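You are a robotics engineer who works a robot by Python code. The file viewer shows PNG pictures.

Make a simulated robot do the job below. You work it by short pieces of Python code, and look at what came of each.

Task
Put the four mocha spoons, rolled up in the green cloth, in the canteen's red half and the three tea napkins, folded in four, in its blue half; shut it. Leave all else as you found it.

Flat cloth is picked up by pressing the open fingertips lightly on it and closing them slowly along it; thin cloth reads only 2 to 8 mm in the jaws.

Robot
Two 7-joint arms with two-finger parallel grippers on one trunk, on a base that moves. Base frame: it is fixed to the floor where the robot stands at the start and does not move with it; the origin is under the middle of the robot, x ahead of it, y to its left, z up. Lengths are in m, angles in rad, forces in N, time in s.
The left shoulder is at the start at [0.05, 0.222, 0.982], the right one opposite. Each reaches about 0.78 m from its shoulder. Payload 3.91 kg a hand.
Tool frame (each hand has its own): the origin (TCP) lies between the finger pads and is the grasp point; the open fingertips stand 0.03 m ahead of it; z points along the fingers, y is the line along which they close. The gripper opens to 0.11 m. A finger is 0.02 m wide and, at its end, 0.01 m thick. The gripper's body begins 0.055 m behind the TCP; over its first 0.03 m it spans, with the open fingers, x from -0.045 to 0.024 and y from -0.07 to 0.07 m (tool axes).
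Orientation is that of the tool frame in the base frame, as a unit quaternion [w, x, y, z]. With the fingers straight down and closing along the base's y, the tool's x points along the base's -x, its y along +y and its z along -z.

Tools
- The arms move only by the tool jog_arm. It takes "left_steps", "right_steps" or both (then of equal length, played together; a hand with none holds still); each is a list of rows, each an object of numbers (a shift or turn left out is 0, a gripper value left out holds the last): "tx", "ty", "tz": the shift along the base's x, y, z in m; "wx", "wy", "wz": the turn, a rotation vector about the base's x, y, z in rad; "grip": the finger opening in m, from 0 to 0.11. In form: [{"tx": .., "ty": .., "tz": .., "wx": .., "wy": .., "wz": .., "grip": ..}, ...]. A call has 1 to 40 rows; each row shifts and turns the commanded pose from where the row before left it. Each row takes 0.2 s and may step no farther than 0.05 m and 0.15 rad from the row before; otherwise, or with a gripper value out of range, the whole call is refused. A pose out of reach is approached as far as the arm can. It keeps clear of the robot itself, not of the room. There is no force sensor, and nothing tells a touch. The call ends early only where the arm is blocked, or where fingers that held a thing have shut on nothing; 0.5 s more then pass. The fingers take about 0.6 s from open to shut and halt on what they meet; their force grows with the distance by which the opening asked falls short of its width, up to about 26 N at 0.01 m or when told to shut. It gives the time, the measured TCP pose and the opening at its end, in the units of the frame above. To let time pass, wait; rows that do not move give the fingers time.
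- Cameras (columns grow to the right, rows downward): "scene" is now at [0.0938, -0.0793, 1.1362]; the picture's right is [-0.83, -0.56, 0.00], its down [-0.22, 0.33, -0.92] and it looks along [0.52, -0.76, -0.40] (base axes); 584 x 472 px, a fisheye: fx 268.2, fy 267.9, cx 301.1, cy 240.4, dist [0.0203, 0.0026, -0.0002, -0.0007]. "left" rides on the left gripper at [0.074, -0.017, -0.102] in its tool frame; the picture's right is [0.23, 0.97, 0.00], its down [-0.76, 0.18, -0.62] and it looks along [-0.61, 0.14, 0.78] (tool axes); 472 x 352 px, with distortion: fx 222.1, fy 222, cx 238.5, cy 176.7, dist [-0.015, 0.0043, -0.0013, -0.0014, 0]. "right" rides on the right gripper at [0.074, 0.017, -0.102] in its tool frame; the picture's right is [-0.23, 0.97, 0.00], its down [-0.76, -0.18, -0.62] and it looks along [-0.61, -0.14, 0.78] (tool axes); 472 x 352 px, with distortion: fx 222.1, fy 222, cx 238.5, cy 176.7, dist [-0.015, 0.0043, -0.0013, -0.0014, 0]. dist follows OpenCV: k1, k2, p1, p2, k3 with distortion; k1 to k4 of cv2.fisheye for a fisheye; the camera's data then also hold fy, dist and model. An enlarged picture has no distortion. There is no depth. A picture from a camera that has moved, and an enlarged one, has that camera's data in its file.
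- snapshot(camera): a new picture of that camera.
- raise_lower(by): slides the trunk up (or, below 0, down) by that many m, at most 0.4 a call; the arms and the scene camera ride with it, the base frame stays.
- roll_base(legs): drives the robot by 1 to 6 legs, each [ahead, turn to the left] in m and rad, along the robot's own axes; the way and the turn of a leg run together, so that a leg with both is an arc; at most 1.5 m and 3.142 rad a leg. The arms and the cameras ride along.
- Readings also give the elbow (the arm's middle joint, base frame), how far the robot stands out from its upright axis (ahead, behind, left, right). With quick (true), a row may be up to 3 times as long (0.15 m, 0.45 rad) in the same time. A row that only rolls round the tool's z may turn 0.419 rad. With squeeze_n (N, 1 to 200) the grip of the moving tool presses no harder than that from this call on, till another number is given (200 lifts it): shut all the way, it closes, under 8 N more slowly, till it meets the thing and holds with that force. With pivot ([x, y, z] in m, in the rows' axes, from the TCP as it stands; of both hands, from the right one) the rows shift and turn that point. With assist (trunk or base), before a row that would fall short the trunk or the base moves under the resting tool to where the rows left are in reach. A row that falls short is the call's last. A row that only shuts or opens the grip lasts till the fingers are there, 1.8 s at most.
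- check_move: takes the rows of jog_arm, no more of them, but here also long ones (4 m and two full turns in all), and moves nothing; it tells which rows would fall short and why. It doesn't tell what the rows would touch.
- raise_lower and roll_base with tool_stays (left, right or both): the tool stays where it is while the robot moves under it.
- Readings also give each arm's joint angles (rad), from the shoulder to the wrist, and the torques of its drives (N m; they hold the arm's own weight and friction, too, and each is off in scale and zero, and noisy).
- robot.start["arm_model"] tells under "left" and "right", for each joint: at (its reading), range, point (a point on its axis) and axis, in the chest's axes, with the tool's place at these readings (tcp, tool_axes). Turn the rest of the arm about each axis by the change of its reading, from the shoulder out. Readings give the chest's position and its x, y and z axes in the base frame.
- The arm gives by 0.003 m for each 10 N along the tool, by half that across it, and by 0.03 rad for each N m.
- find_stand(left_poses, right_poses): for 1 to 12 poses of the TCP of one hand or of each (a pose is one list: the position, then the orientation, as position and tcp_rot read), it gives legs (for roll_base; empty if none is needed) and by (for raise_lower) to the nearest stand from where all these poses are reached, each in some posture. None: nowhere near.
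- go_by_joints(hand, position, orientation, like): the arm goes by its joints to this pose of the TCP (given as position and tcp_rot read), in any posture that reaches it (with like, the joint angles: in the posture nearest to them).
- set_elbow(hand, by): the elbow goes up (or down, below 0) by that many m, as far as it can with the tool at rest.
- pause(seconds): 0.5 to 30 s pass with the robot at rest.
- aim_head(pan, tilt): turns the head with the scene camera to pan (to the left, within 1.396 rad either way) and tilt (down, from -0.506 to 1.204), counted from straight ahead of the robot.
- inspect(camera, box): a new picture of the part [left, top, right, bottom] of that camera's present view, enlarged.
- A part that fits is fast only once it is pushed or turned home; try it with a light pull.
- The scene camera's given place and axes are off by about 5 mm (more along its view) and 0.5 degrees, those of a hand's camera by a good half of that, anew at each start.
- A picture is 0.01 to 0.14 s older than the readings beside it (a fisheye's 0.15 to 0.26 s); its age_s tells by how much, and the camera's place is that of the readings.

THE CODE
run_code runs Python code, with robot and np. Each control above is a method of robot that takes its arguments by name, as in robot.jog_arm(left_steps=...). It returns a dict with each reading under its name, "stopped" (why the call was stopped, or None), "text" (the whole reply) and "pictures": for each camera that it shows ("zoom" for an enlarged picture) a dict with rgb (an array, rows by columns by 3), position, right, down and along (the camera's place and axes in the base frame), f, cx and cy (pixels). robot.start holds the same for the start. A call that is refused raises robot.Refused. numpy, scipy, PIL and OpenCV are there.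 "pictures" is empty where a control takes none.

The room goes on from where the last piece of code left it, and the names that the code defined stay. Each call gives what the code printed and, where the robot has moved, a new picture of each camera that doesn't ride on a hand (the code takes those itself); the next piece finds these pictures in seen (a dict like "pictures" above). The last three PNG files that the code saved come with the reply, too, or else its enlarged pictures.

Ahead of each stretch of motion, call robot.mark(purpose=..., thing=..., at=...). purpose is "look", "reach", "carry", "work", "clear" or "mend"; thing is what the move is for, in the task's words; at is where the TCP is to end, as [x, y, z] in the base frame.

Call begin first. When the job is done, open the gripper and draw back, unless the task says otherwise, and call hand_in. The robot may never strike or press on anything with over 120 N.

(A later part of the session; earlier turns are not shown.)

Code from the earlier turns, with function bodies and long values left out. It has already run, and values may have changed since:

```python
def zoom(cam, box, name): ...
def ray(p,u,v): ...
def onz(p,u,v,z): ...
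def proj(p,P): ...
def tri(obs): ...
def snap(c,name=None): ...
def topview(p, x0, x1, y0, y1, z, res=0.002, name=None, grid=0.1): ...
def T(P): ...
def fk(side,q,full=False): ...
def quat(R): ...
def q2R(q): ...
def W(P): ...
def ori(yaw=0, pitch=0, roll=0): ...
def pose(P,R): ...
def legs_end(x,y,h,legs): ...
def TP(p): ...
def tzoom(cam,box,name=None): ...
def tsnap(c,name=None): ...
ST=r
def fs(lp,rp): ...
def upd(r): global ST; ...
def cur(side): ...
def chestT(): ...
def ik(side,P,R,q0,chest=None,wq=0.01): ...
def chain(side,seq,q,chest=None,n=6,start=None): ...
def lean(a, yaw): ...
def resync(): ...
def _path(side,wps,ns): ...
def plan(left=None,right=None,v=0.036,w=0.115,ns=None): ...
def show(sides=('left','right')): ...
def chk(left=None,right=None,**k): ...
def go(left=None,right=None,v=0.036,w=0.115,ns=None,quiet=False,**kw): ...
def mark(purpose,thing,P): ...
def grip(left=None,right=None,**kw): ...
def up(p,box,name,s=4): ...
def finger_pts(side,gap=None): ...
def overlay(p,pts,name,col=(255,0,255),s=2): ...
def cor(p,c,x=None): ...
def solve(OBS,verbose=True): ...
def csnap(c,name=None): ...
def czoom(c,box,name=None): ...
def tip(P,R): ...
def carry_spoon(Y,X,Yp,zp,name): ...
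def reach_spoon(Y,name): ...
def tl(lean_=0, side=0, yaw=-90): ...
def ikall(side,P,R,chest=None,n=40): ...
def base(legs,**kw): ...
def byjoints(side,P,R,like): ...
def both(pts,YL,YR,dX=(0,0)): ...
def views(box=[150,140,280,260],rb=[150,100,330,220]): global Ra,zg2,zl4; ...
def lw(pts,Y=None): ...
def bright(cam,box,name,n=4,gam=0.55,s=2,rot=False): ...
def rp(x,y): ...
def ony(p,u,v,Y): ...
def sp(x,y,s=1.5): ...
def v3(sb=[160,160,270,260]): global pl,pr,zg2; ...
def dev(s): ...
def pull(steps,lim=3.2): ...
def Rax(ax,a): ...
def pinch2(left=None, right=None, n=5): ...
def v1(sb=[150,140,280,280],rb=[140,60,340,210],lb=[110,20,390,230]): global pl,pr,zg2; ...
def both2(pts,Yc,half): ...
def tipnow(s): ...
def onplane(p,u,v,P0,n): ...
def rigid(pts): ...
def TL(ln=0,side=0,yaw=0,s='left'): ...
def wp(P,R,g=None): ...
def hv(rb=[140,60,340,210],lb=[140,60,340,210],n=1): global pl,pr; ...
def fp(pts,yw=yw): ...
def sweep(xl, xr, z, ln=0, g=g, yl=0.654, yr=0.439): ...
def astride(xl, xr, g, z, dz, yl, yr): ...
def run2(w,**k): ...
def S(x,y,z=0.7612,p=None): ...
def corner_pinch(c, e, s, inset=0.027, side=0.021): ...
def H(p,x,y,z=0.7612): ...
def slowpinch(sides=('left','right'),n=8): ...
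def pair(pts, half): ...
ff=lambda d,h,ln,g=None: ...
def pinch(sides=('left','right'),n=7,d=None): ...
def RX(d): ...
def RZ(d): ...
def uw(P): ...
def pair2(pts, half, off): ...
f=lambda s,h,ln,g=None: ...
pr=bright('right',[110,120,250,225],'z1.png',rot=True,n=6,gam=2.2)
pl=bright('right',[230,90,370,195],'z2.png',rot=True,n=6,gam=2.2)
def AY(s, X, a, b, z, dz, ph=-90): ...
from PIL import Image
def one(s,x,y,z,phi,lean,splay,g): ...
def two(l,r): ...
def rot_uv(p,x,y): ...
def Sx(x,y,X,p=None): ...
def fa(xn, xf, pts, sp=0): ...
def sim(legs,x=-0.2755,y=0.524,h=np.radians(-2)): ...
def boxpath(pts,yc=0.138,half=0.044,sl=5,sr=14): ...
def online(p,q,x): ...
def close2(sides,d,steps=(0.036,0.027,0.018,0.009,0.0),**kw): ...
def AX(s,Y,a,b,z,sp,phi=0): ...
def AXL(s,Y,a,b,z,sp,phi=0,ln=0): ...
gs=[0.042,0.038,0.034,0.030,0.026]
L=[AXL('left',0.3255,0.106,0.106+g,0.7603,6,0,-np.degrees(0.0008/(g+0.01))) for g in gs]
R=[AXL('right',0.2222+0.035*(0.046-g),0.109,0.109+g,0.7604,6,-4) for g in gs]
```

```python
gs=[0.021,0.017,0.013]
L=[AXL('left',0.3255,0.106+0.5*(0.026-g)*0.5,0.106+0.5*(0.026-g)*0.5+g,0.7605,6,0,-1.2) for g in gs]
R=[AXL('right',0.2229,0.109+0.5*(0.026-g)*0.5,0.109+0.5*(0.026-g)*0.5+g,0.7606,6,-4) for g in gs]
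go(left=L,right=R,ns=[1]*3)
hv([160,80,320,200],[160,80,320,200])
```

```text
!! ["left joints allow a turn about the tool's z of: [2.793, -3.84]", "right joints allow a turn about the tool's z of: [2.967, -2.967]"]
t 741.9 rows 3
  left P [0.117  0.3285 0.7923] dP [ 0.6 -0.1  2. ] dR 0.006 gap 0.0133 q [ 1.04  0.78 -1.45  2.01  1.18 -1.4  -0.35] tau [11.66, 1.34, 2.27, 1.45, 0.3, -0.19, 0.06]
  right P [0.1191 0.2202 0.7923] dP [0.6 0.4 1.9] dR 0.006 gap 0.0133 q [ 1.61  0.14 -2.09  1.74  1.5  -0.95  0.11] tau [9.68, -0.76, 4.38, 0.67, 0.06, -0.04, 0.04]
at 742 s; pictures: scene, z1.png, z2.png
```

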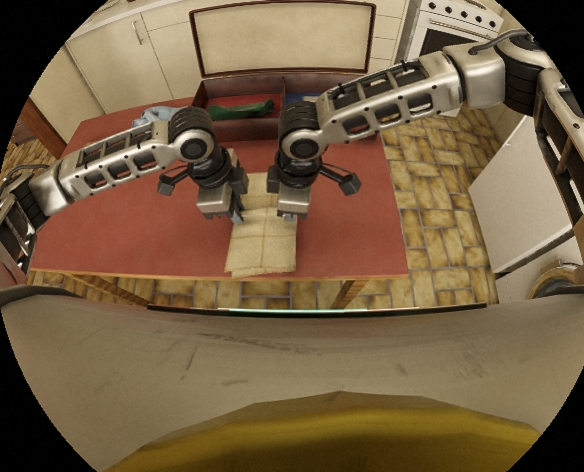

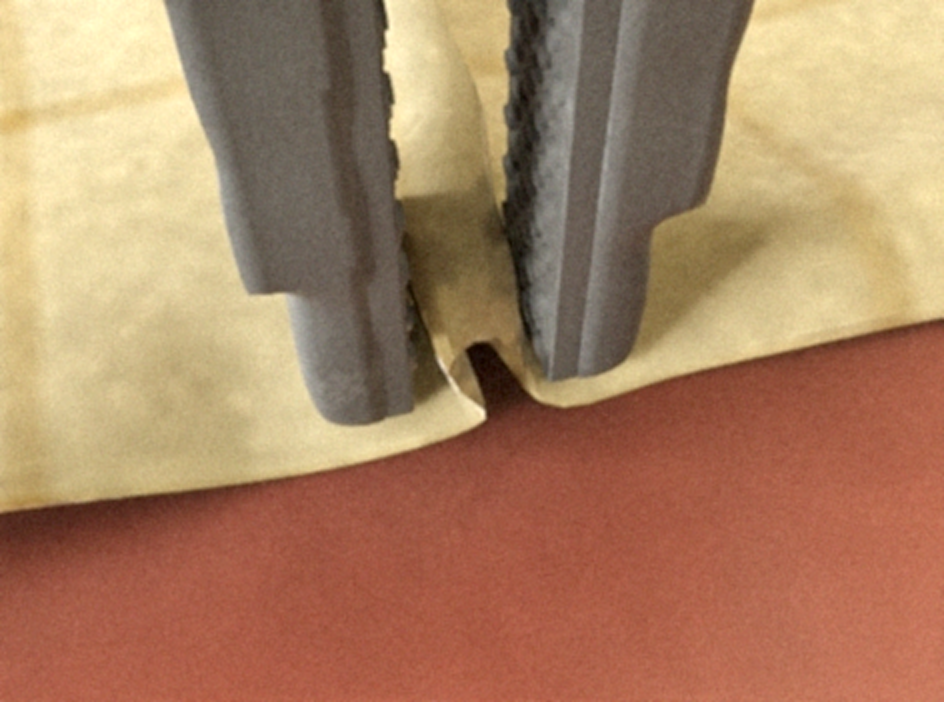

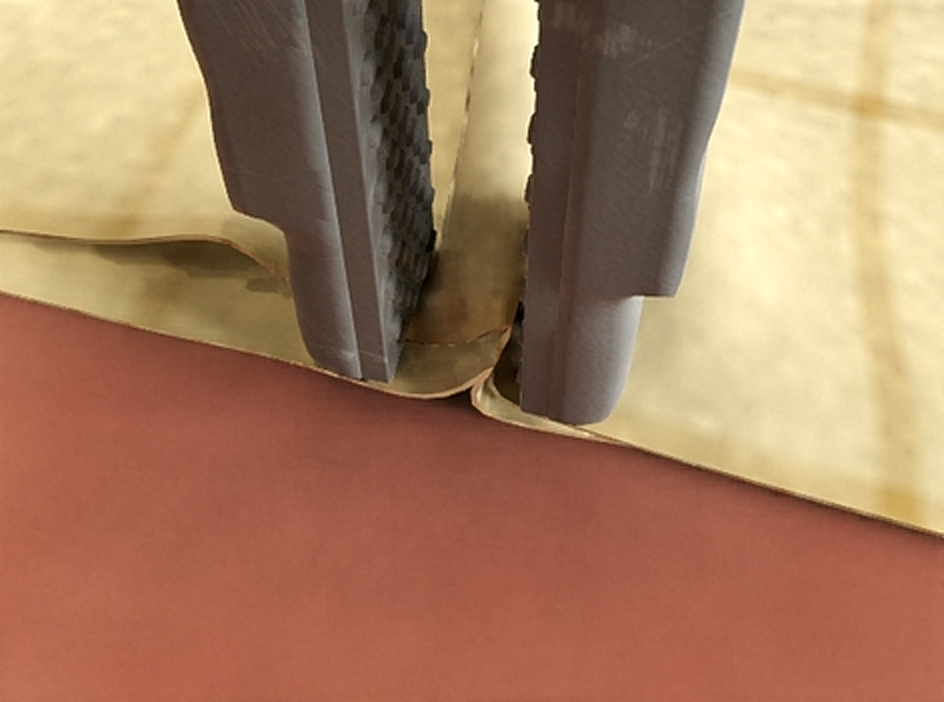

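```python
mark('mend','yellow tea napkin',[0.118,0.273,0.79])
L=[AXL('left',0.3255,0.1085,0.1245,0.764,6,0,-1),AXL('left',0.3255,0.107,0.126,0.770,6,0,-1),AXL('left',0.3255,0.097,0.141,0.770,6,0,-0.8)]
R=[AXL('right',0.2229,0.111,0.127,0.764,6,-4),AXL('right',0.2229,0.110,0.128,0.770,6,-4),AXL('right',0.2222,0.099,0.138,0.770,6,-4)]
go(left=L,right=R,ns=[1,1,2])
hv([140,80,340,230],[140,80,340,230])
zg2=bright('scene',[200,160,330,280],'z3.png',n=2,s=1.5,gam=1.4)
```

```text
!! ["left joints allow a turn about the tool's z of: [2.793, -3.665]", "right joints allow a turn about the tool's z of: [2.967, -2.967]"]
t 743.0 rows 4
  left P [0.1191 0.329  0.7997] dP [-0.3  0.4 -0.1] dR 0.004 gap 0.0437 q [ 1.05  0.78 -1.44  2.02  1.19 -1.42 -0.34] tau [14.78, 0.9, 3.55, 1.15, 0.16, 0.11, -0.01]
  right P [0.118  0.2195 0.7999] dP [-0.3  0.4  0.1] dR 0.008 gap 0.0392 q [ 1.62  0.14 -2.08  1.76  1.5  -0.96  0.12] tau [11.17, 0.17, 5.76, 0.27, -0.04, 0.16, -0.01]
at 743 s; pictures: scene, z1.png, z2.png, z3.png
```

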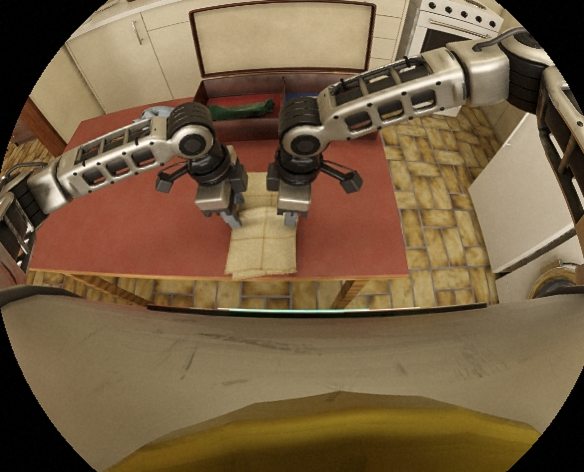

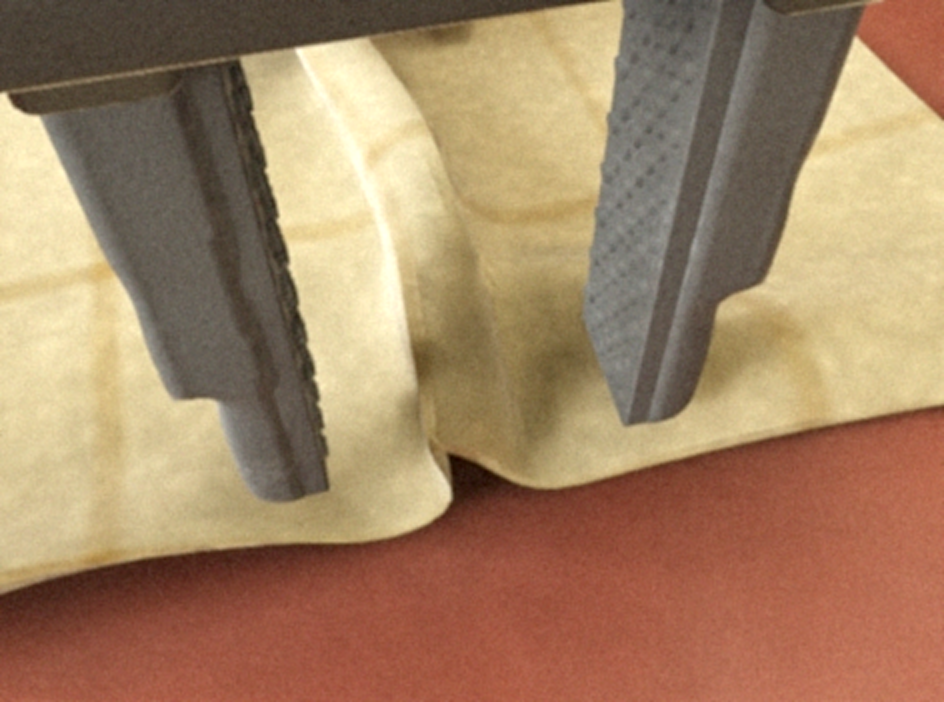

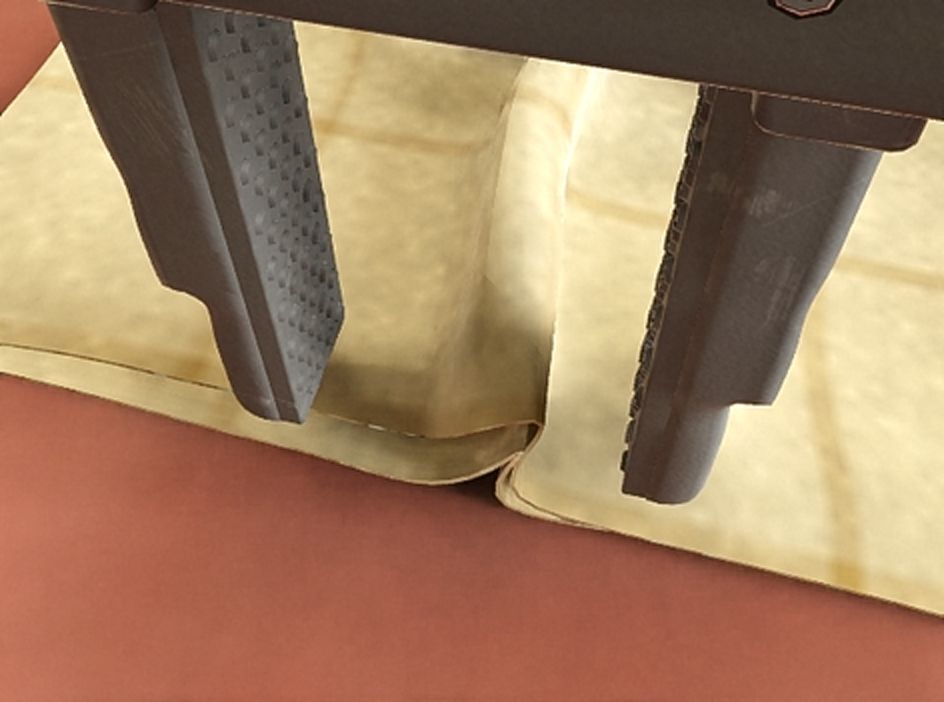

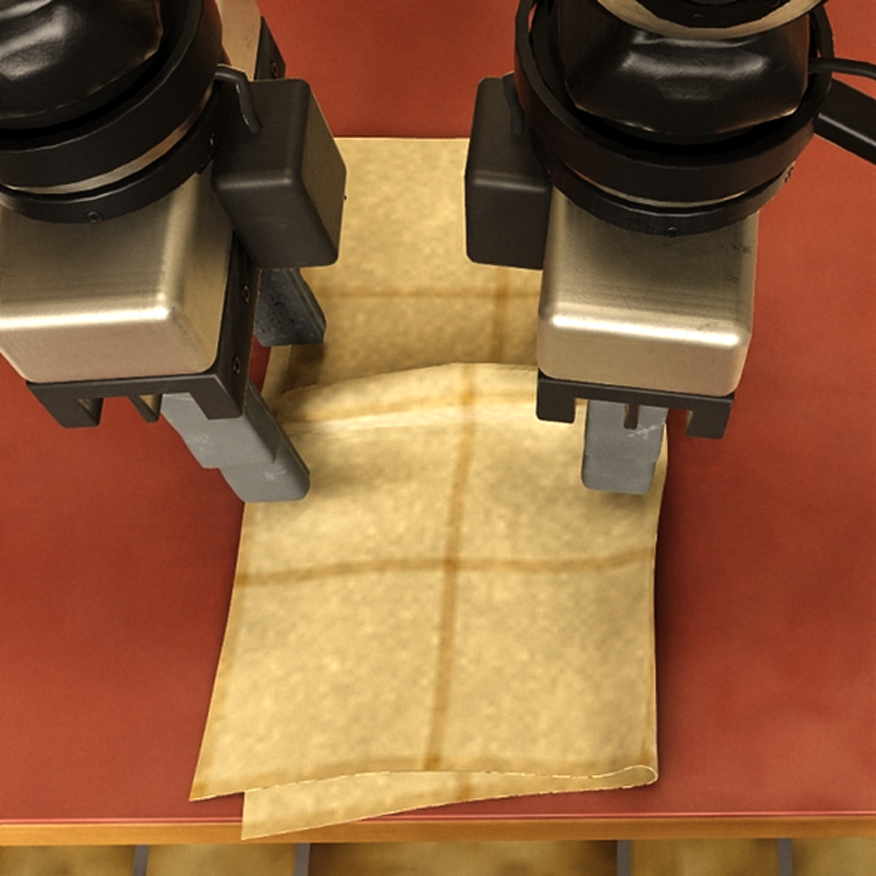

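```python
print('L low apex',H(pl,521,455,0.772),'top apex',H(pl,541,427,0.773),'foot',H(pl,499,497,0.763),'far foot',H(pl,425,483,0.762),H(pl,430,437,0.763),'ridge inner',H(pl,553,300,0.774))
print('R apex',H(pr,432,440,0.773),H(pr,412,350,0.775),'foot',H(pr,450,505,0.764),'far foot',H(pr,535,487,0.763),H(pr,515,420,0.765))
print('qline far L',H(pl,203,385,0.762),'R',H(pr,815,428,0.762),'qline near',H(pl,848,590,0.762),H(pr,108,562,0.762))
_=bright('left',[200,140,260,190],'z1.png',n=4,gam=1.5,s=1.5,rot=True)
_=bright('right',[215,140,275,190],'z2.png',n=6,gam=1.5,s=1.5,rot=True)
```

```text
L low apex [0.111  0.3338 0.772 ] top apex [0.1092 0.3293 0.773 ] foot [0.1132 0.3355 0.763 ] far foot [0.124  0.3354 0.762 ] [0.1252 0.3283 0.763 ] ridge inner [0.1117 0.3068 0.774 ]
R apex [0.1109 0.2166 0.773 ] [0.112  0.2309 0.775 ] foot [0.1117 0.2115 0.764 ] far foot [0.124  0.2112 0.763 ] [0.1245 0.2215 0.765 ]
qline far L [0.1614 0.3274 0.762 ] R [0.167  0.2085 0.762 ] qline near [0.0646 0.3369 0.762 ] [0.0654 0.2185 0.762 ]
at 743 s; pictures: z1.png, z2.png
```

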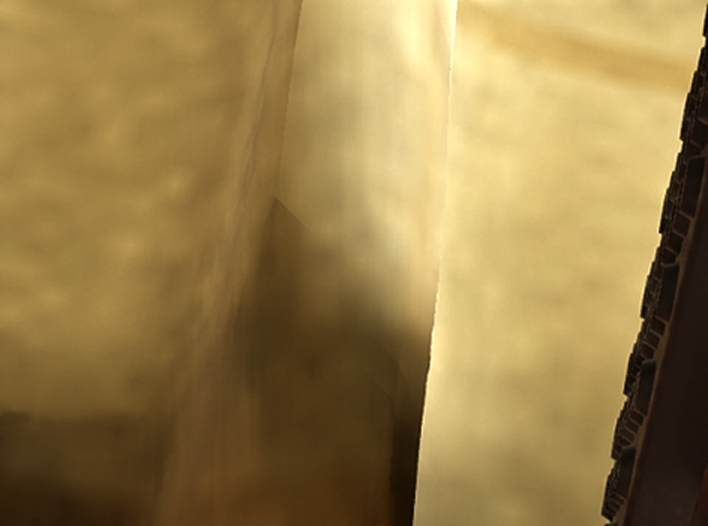

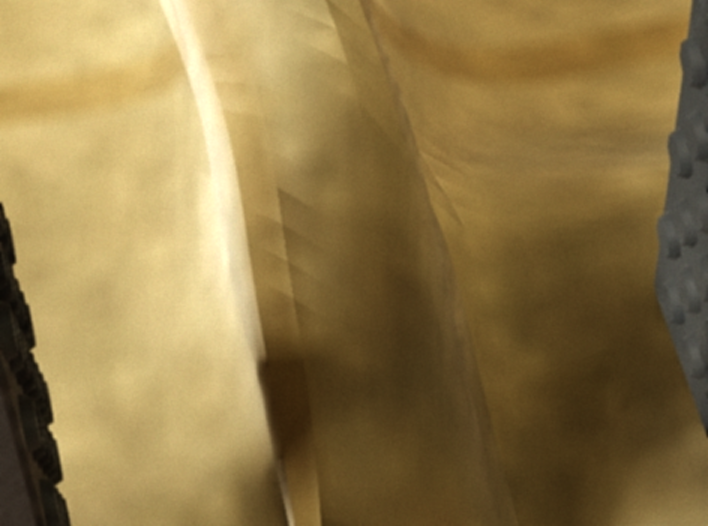

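```python
mark('work','yellow tea napkin',[0.11,0.273,0.79])
aL,aR=0.1075,0.1095
L=[AXL('left',0.3255,aL-0.004,0.140,0.766,5,0,-1),AXL('left',0.3255,aL-0.0005,0.140,0.7635,5,0,-1),AXL('left',0.3255,aL,0.140,0.7602,5,0,-1)]
R=[AXL('right',0.2215,aR-0.004,0.140,0.767,6,-2),AXL('right',0.2215,aR-0.0005,0.140,0.764,6,-2),AXL('right',0.2215,aR,0.140,0.7604,6,-2)]
for g in (0.028,0.023,0.018,0.014):
    L.append(AXL('left',0.3255,aL,aL+g,0.7602,5,0,-1.2)); R.append(AXL('right',0.2215,aR,aR+g,0.7604,6,-2))
go(left=L,right=R,ns=[1,1,2,1,1,1,1])
hv([160,80,320,200],[160,80,320,200])
```

```text
!! ["left joints allow a turn about the tool's z of: [2.793, -3.665]", "right joints allow a turn about the tool's z of: [2.967, -2.967]"]
t 745.1 rows 8
  left P [0.1157 0.3275 0.7921] dP [ 0.6 -0.6  2. ] dR 0.003 gap 0.014 q [ 1.04  0.77 -1.45  2.01  1.17 -1.43 -0.33] tau [11.33, 0.9, 2.43, 1.84, 0.19, -0.22, 0.13]
  right P [0.1164 0.2187 0.7923] dP [0.  0.3 2.1] dR 0.008 gap 0.014 q [ 1.61  0.14 -2.09  1.76  1.49 -0.95  0.08] tau [9.75, 0.24, 4.24, 0.87, 0.18, -0.04, -0.04]
at 745 s; pictures: scene, z1.png, z2.png
```

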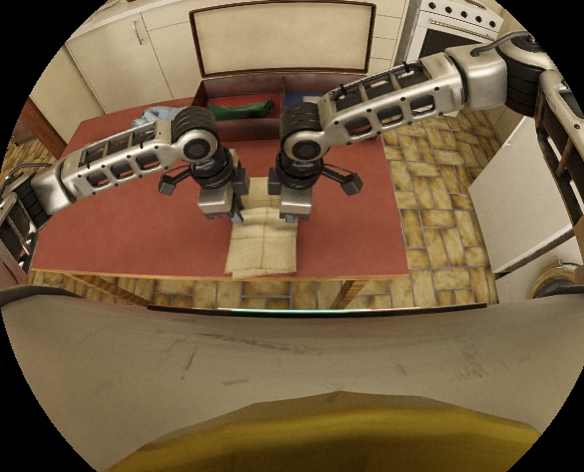

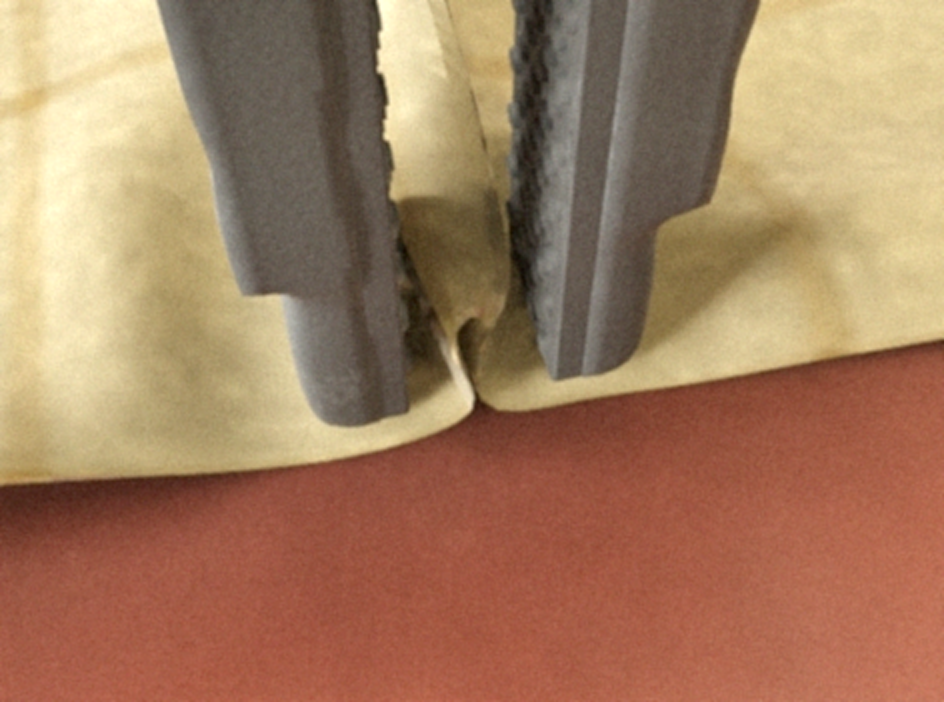

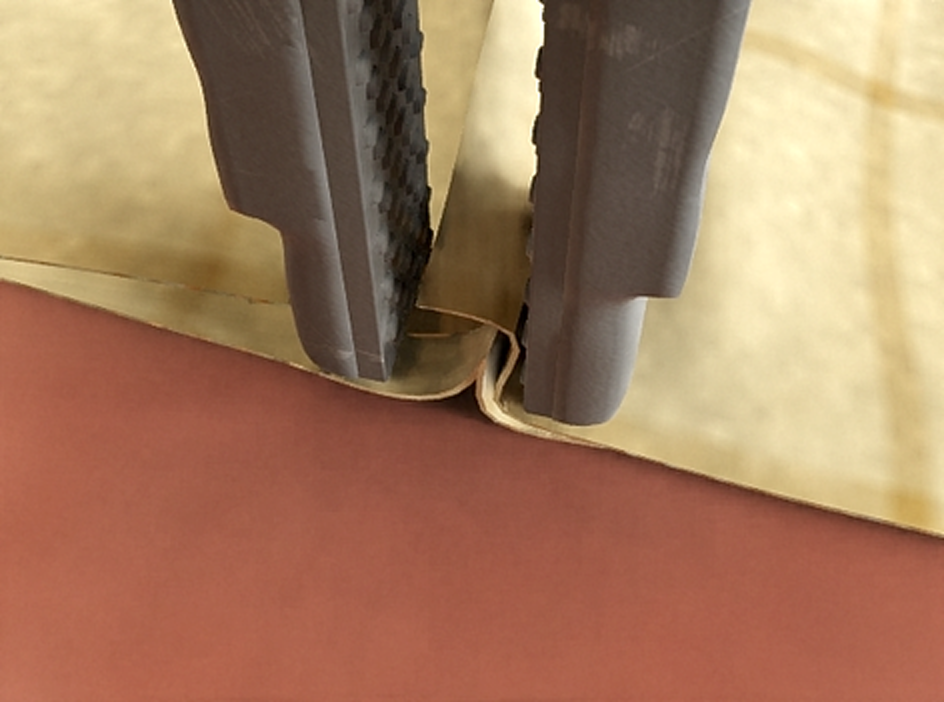

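```python
mark('mend','yellow tea napkin',[0.135,0.273,0.79])
L=[];R=[]
for g in (0.021,0.028,0.035,0.042,0.049,0.055):
    L.append(AXL('left',0.3250,aL,aL+g,0.7606,5,0,-0.9)); R.append(AXL('right',0.2215,aR,aR+g,0.7608,6,-2))
go(left=L,right=R,ns=[1]*6)
hv([140,80,340,230],[140,80,340,230])
zg2=bright('scene',[200,160,330,280],'z3.png',n=2,s=1.5,gam=1.4)
```

```text
!! ["left joints allow a turn about the tool's z of: [2.618, -3.84]", "right joints allow a turn about the tool's z of: [2.967, -2.967]"]
t 746.7 rows 6
  left P [0.1338 0.3268 0.7921] dP [-1.7 -0.8  1.6] dR 0.006 gap 0.0542 q [ 1.05  0.74 -1.44  1.95  1.18 -1.42 -0.37] tau [13.37, 1.33, 3.39, 0.47, -0.11, 0.21, -0.07]
  right P [0.136  0.2184 0.7922] dP [-0.9  0.   1.6] dR 0.004 gap 0.0549 q [ 1.59  0.14 -2.07  1.67  1.54 -0.97 -0.01] tau [10.77, 0.05, 5.06, -0.05, -0.19, 0.14, 0.01]
at 747 s; pictures: scene, z1.png, z2.png, z3.png
```

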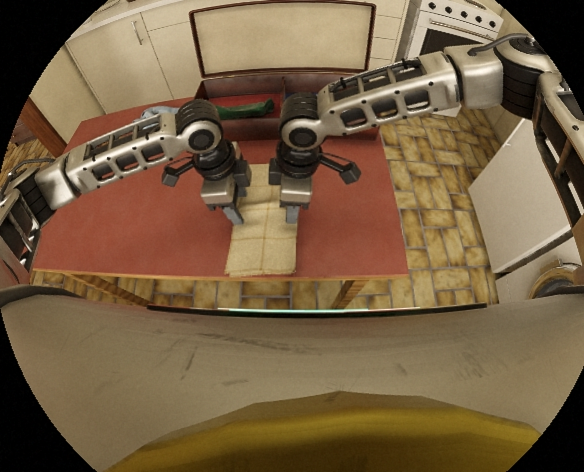

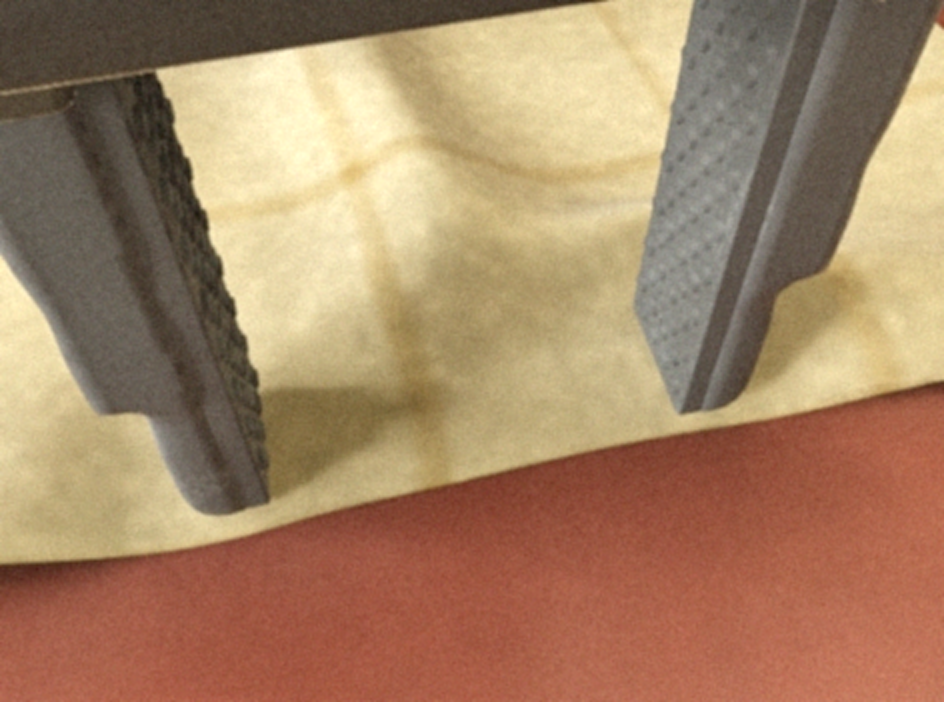

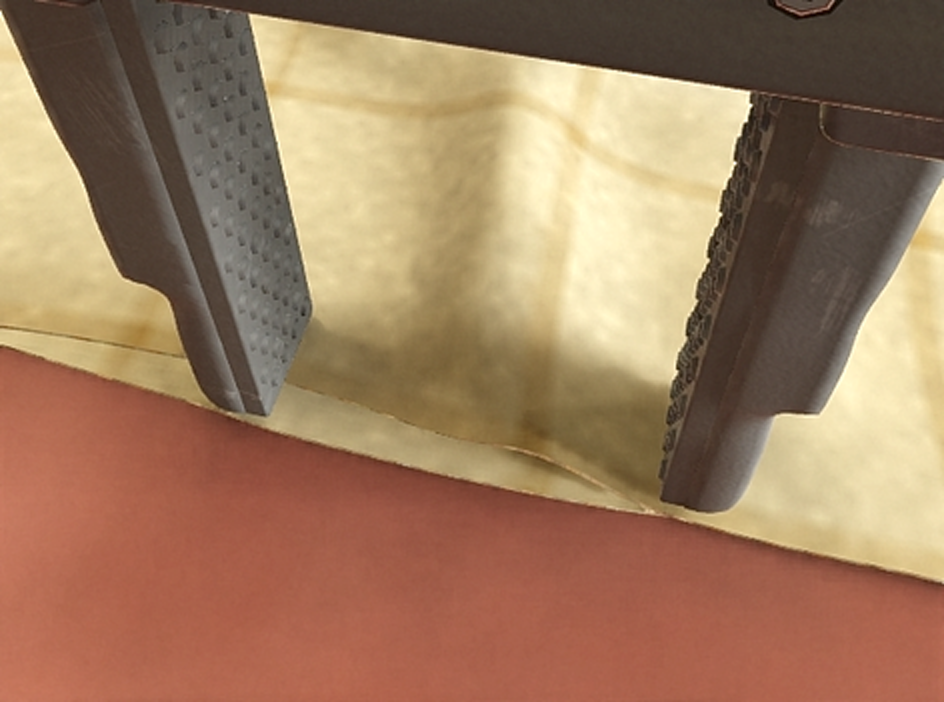

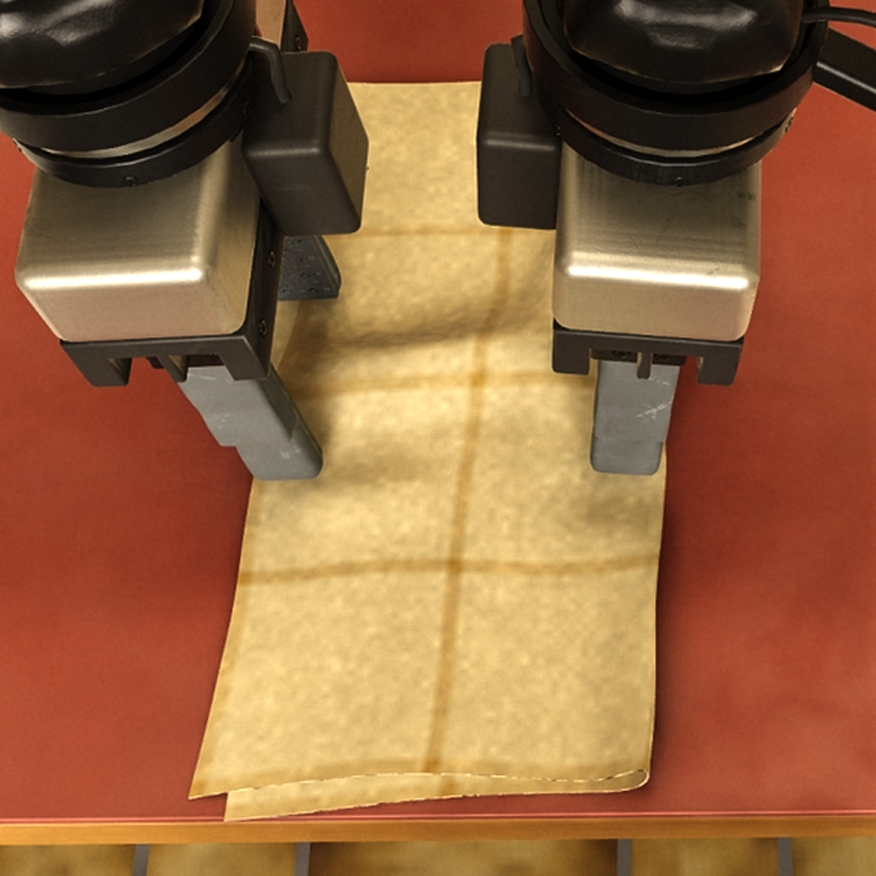

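```python
p=bright('left',[165,135,325,215],'z1.png',n=8,gam=1.0,s=1.0,rot=True)
im=np.asarray(Image.open('z1.png')).astype(float)
# yellow-ness ratio to bring out the printed lines
q=im[...,2]/(im[...,0]+1); import cv2
q=cv2.GaussianBlur(q,(0,0),2); lo,hi=np.percentile(q,[3,97]); q=np.clip((q-lo)/(hi-lo),0,1)
Image.fromarray((q*255).astype(np.uint8)).resize((im.shape[1]*2,im.shape[0]*2)).save('z2.png'); Image.open('z1.png').resize((im.shape[1]*2,im.shape[0]*2)).save('z1.png'); print(im.shape)
pz=p
```

```text
(351, 472, 3)
at 747 s; pictures: z2.png, z1.png
```

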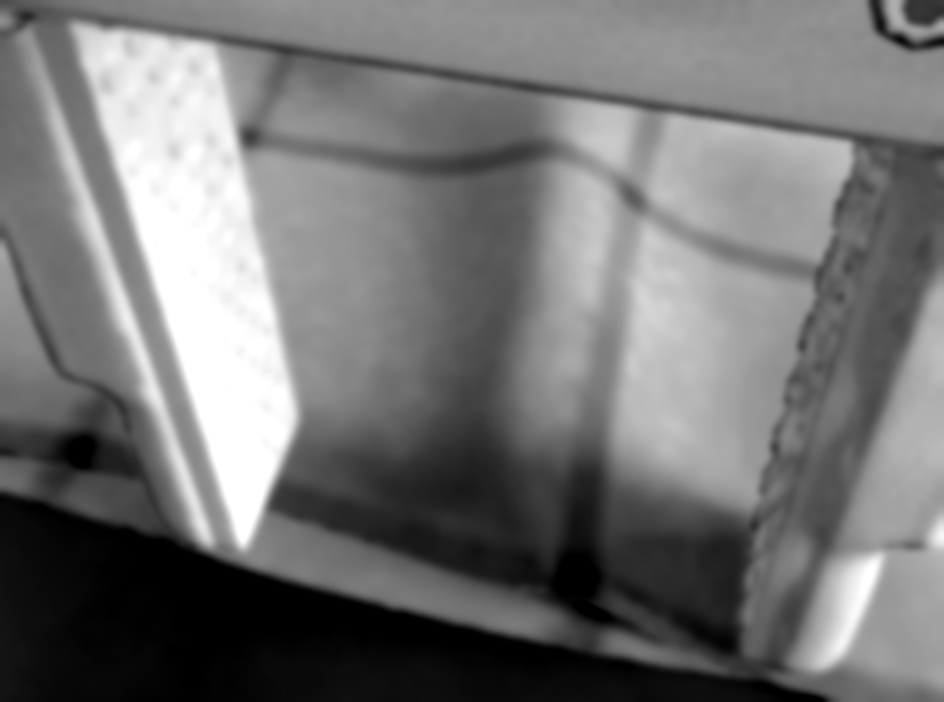

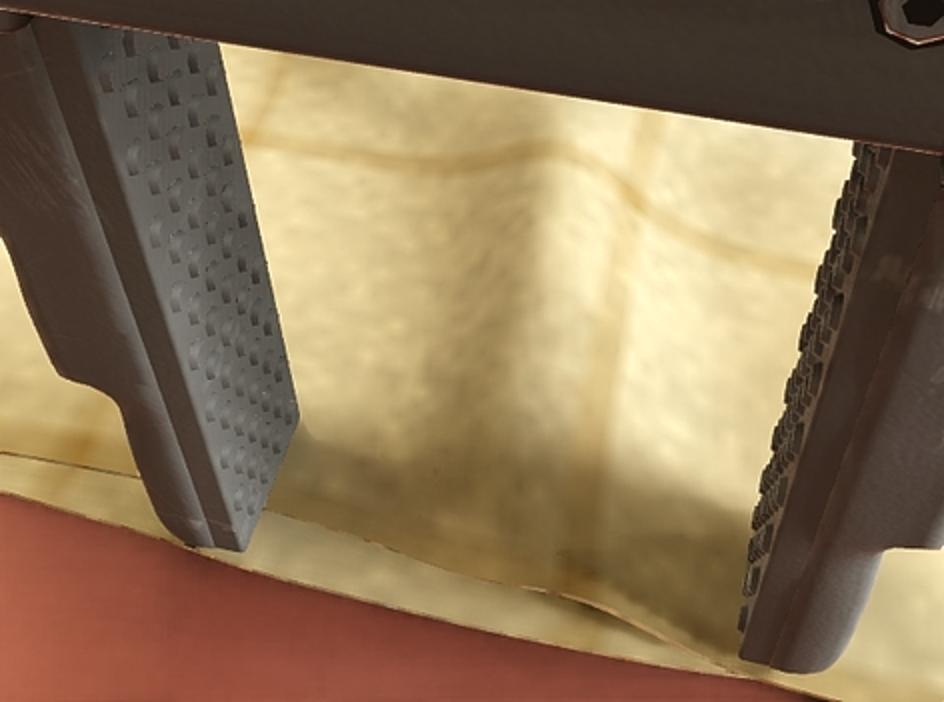

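```python
print(H(pz,577,578,0.766),H(pz,595,440,0.766),H(pz,575,640,0.761),'hems far',H(pz,440,562,0.762),H(pz,425,612,0.761),'near',H(pz,700,655,0.762),H(pz,700,668,0.761))
print(H(pr,440,480,0.763),H(pr,425,420,0.764),H(pr,400,330,0.765),'fold',H(pr,350,507,0.763),H(pr,540,463,0.763))
```

```text
[0.1249 0.3299 0.766 ] [0.1265 0.3108 0.766 ] [0.1239 0.3344 0.761 ] hems far [0.1404 0.329  0.762 ] [0.1405 0.335  0.761 ] near [0.1106 0.3336 0.762 ] [0.1104 0.3345 0.761 ]
[0.1288 0.21   0.763 ] [0.129  0.2193 0.764 ] [0.1289 0.2353 0.765 ] fold [0.1165 0.2093 0.763 ] [0.1425 0.2089 0.763 ]
at 747 s; pictures: none, as the robot has not moved
```

```python
mark('work','yellow tea napkin',[0.118,0.273,0.79])
aL,aR=0.1138,0.1182
L=[AXL('left',0.3252,aL-0.006,0.160,0.769,5,0,-1),AXL('left',0.3257,aL,aL+0.0225,0.770,5,0,-1.3),AXL('left',0.3257,aL,aL+0.0225,0.764,5,0,-1.3),AXL('left',0.3257,aL,aL+0.0225,0.7602,5,0,-1.3)]
R=[AXL('right',0.2212,aR-0.008,0.162,0.770,6,-2),AXL('right',0.2200,aR,aR+0.0225,0.772,6,0),AXL('right',0.2200,aR,aR+0.0225,0.765,6,0),AXL('right',0.2200,aR,aR+0.0225,0.7604,6,0)]
go(left=L,right=R,ns=[1,2,1,2],quiet=True)
hv([160,80,320,200],[160,80,320,200])
print(ST['left_finger_gap'],ST['right_finger_gap'])
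```

```text
!! ["left joints allow a turn about the tool's z of: [2.618, -3.84]", "right joints allow a turn about the tool's z of: [2.967, -2.967]"]
0.0224 0.0227
at 748 s; pictures: scene, z1.png, z2.png
```

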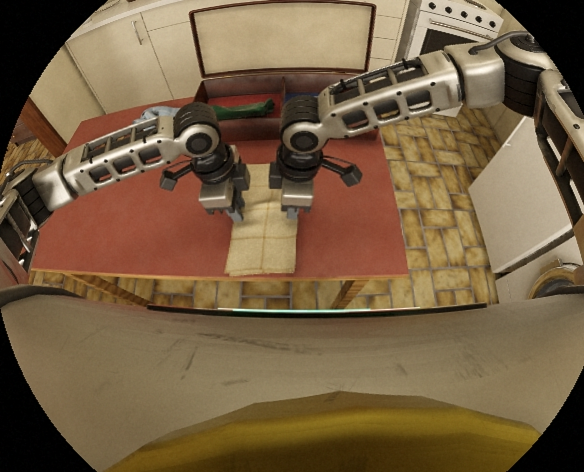

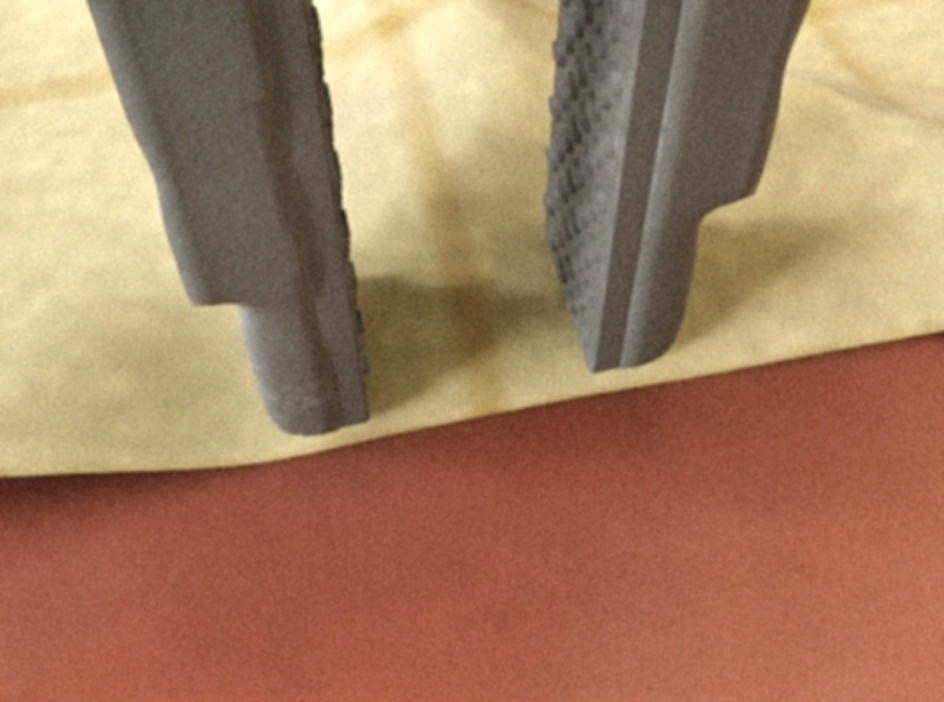

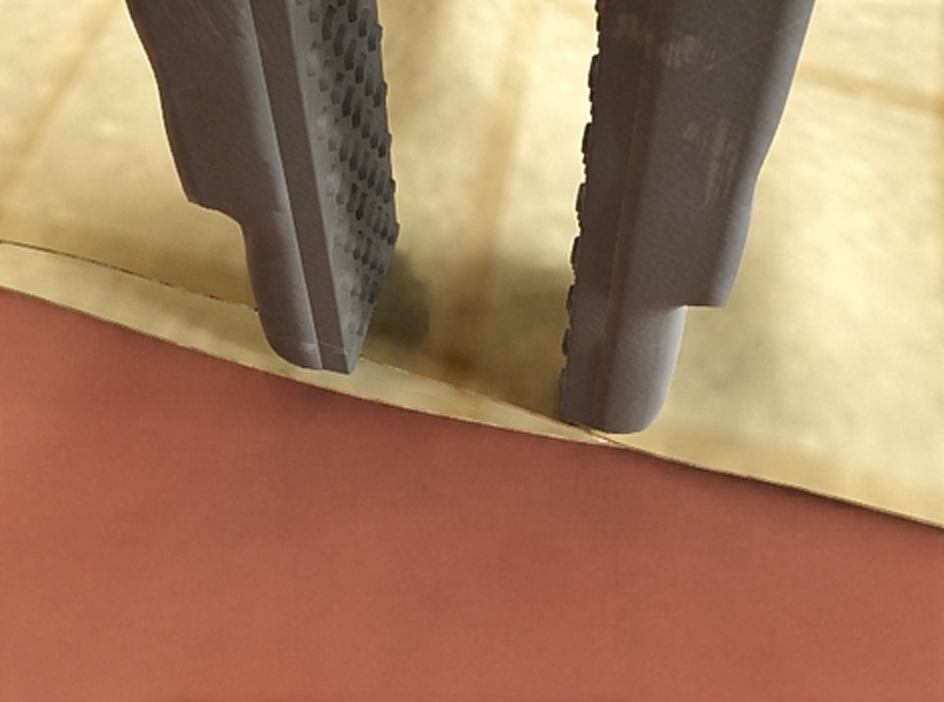

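```python
L=[];R=[]
for g in (0.019,0.0155,0.012):
    L.append(AXL('left',0.3257,aL,aL+g,0.7602,5,0,-1.6)); R.append(AXL('right',0.2200,aR,aR+g,0.7604,6,0))
go(left=L,right=R,ns=[1]*3,quiet=True)
hv([180,90,300,180],[180,90,300,180])
print(ST['left_finger_gap'],ST['right_finger_gap'])
```

```text
!! ["left joints allow a turn about the tool's z of: [2.618, -3.665]", "right joints allow a turn about the tool's z of: [2.967, -2.967]"]
0.0101 0.0119
at 749 s; pictures: scene, z1.png, z2.png
```

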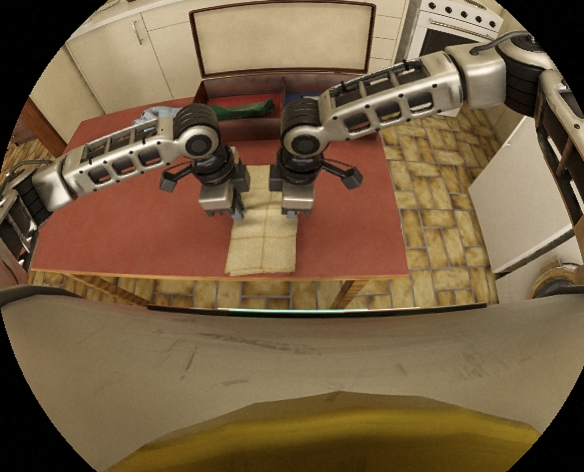

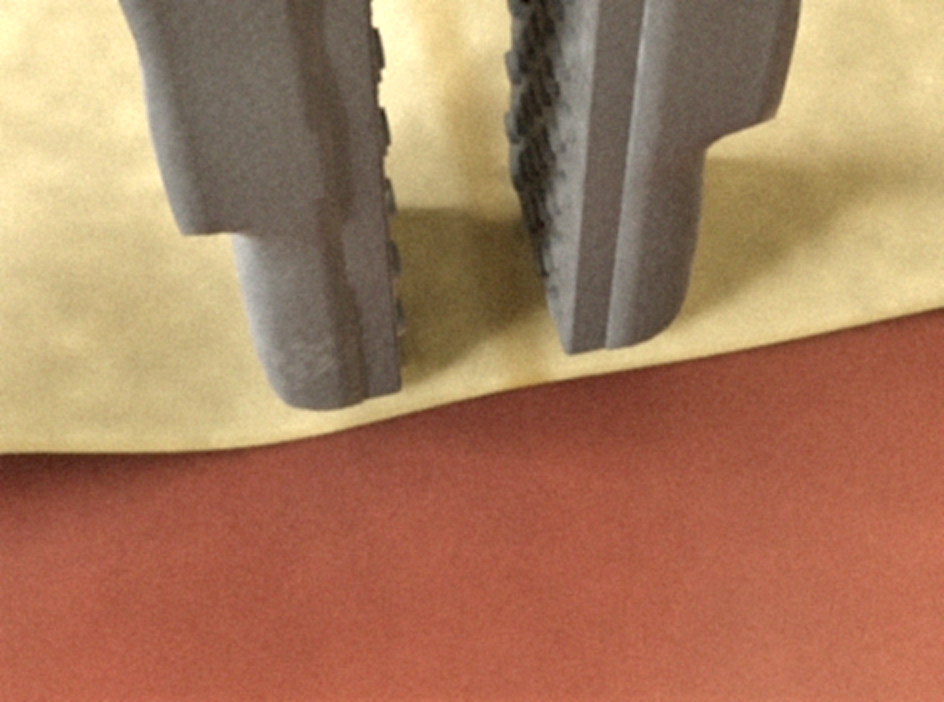

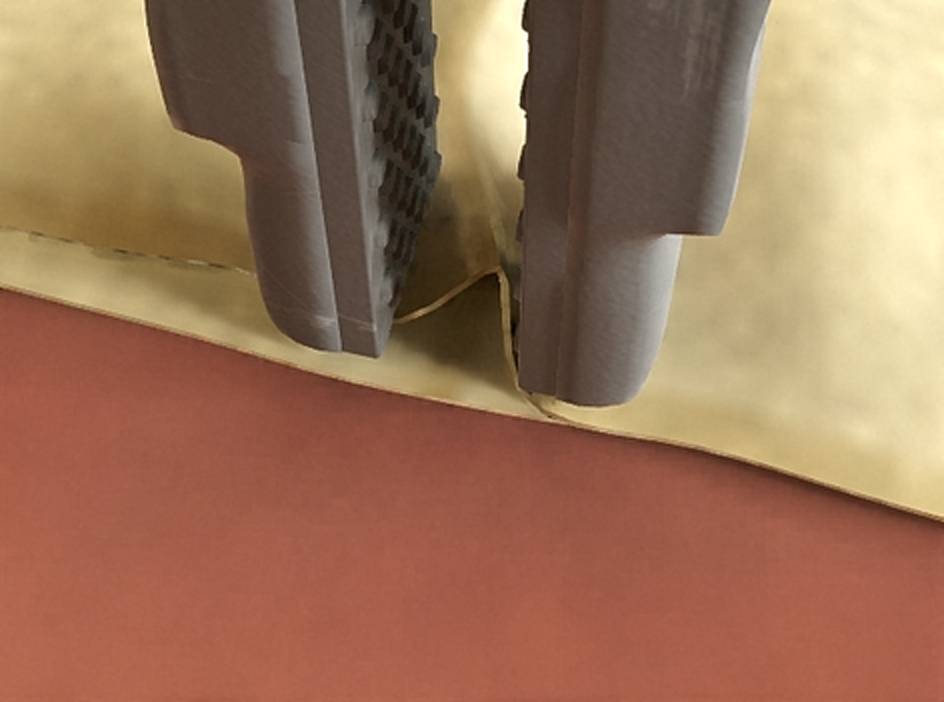

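```python
mark('mend','yellow tea napkin',[0.118,0.273,0.79])
aL,aR=0.102,0.106
L=[AXL('left',0.3257,0.1125,0.1265,0.765,5,0,-1.3),AXL('left',0.3262,0.110,0.131,0.769,6,0,-1),AXL('left',0.3266,aL,0.146,0.769,6,0,-0.9),AXL('left',0.3266,aL,0.146,0.764,6,0,-0.9),AXL('left',0.3266,aL,0.146,0.7603,6,0,-0.9)]
R=[AXL('right',0.2200,0.117,0.131,0.765,6,0),AXL('right',0.2203,0.114,0.136,0.770,6,-1),AXL('right',0.2208,aR,0.152,0.770,6,-2),AXL('right',0.2208,aR,0.152,0.765,6,-2),AXL('right',0.2208,aR,0.152,0.7604,6,-2)]
for d in (0.004,0.008,0.012,0.0155):
    L.append(AXL('left',0.3266,aL,0.146-d,0.7603,6,0,-1.1)); R.append(AXL('right',0.2208,aR,0.152-d,0.7604,6,-2))
go(left=L,right=R,ns=[1,1,1,1,2,1,1,1,1],quiet=True)
hv([160,80,320,200],[160,80,320,200])
print(ST['left_finger_gap'],ST['right_finger_gap'])
```

```text
!! ["left joints allow a turn about the tool's z of: [2.793, -3.84]", "right joints allow a turn about the tool's z of: [2.967, -2.967]"]
0.0283 0.0304
at 752 s; pictures: scene, z1.png, z2.png
```

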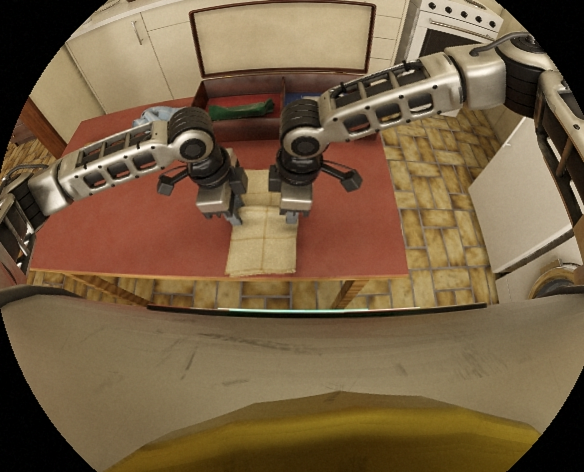

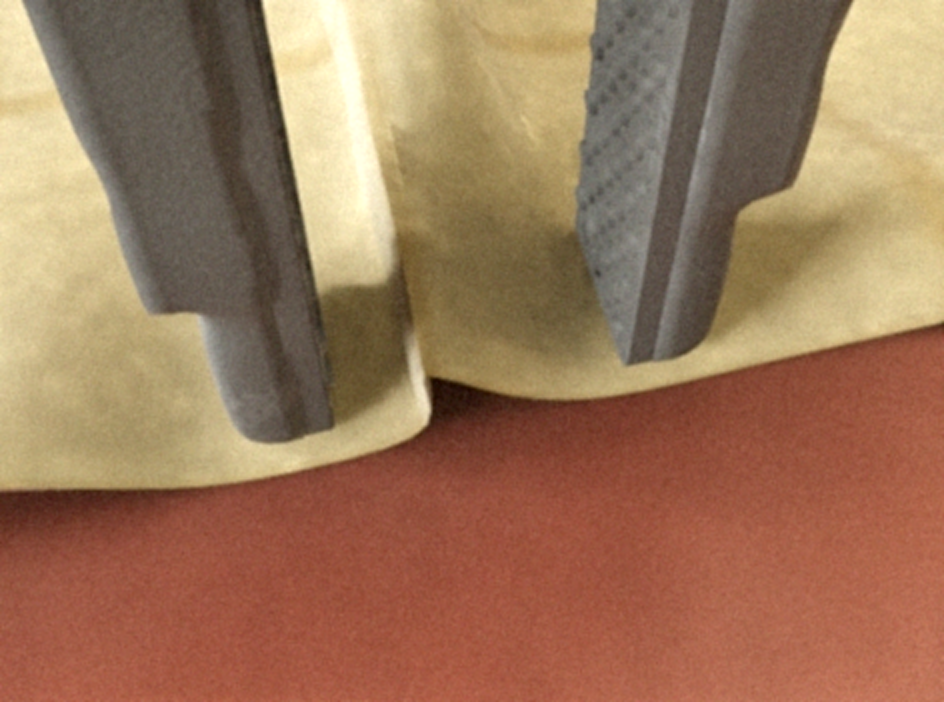

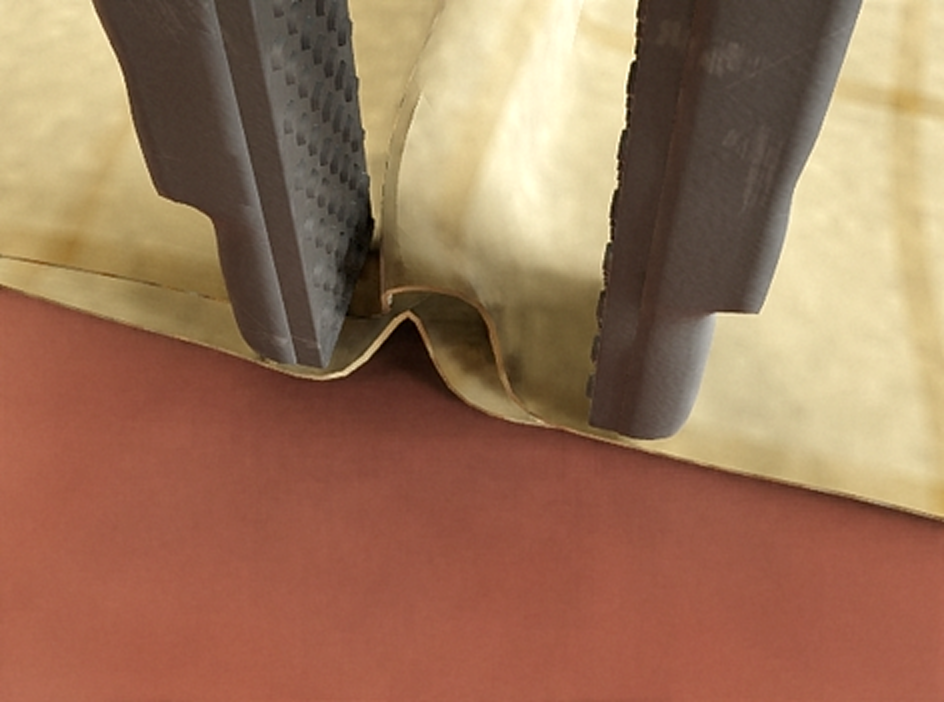

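```python
print('R apex',H(pr,428,372,0.773),H(pr,405,270,0.776),'near foot',H(pr,430,420,0.763),H(pr,410,340,0.763),'far foot',H(pr,520,398,0.763),'pads',H(pr,332,428,0.762),H(pr,627,365,0.762))
print('L low apex',H(pl,408,315,0.772),'foot',H(pl,465,403,0.762),'top v0',H(pl,480,305,0.775),'v1',H(pl,390,290,0.777),'foot',H(pl,520,405,0.763),'pads',H(pl,327,367,0.762),H(pl,590,425,0.762))
```

```text
R apex [0.1146 0.2099 0.773 ] [0.1149 0.221  0.776 ] near foot [0.1146 0.2107 0.763 ] [0.1148 0.2214 0.763 ] far foot [0.1246 0.2107 0.763 ] pads [0.1042 0.2132 0.762 ] [0.1375 0.2122 0.762 ]
L low apex [0.1237 0.3329 0.772 ] foot [0.1165 0.3356 0.762 ] top v0 [0.1162 0.3319 0.775 ] v1 [0.1253 0.3338 0.777 ] foot [0.1105 0.335  0.763 ] pads [0.1325 0.3349 0.762 ] [0.1027 0.3349 0.762 ]
at 752 s; pictures: none, as the robot has not moved
```

```python
R=[AXL('right',0.2208,0.105,0.1365,0.768,6,-1),AXL('right',0.2200,0.109,0.128,0.774,6,0),AXL('right',0.2200,0.1112,0.1242,0.769,6,0),AXL('right',0.2200,0.1112,0.1242,0.764,6,0),AXL('right',0.2200,0.1112,0.1242,0.7608,6,0),AXL('right',0.2200,0.1112,0.1242,0.7606,6,0)]
L=[AXL('left',0.3262,aL,b,0.7606,5,0,-0.9) for b in (0.136,0.141,0.146,0.151,0.156,0.161)]
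go(left=L,right=R,ns=[1]*6,quiet=True)
hv([160,80,320,200],[140,80,340,230])
print(ST['left_finger_gap'],ST['right_finger_gap'])
```

```text
!! ["left joints allow a turn about the tool's z of: [2.618, -3.84]", "right joints allow a turn about the tool's z of: [2.967, -2.967]"]
0.0592 0.0126
at 753 s; pictures: scene, z1.png, z2.png
```

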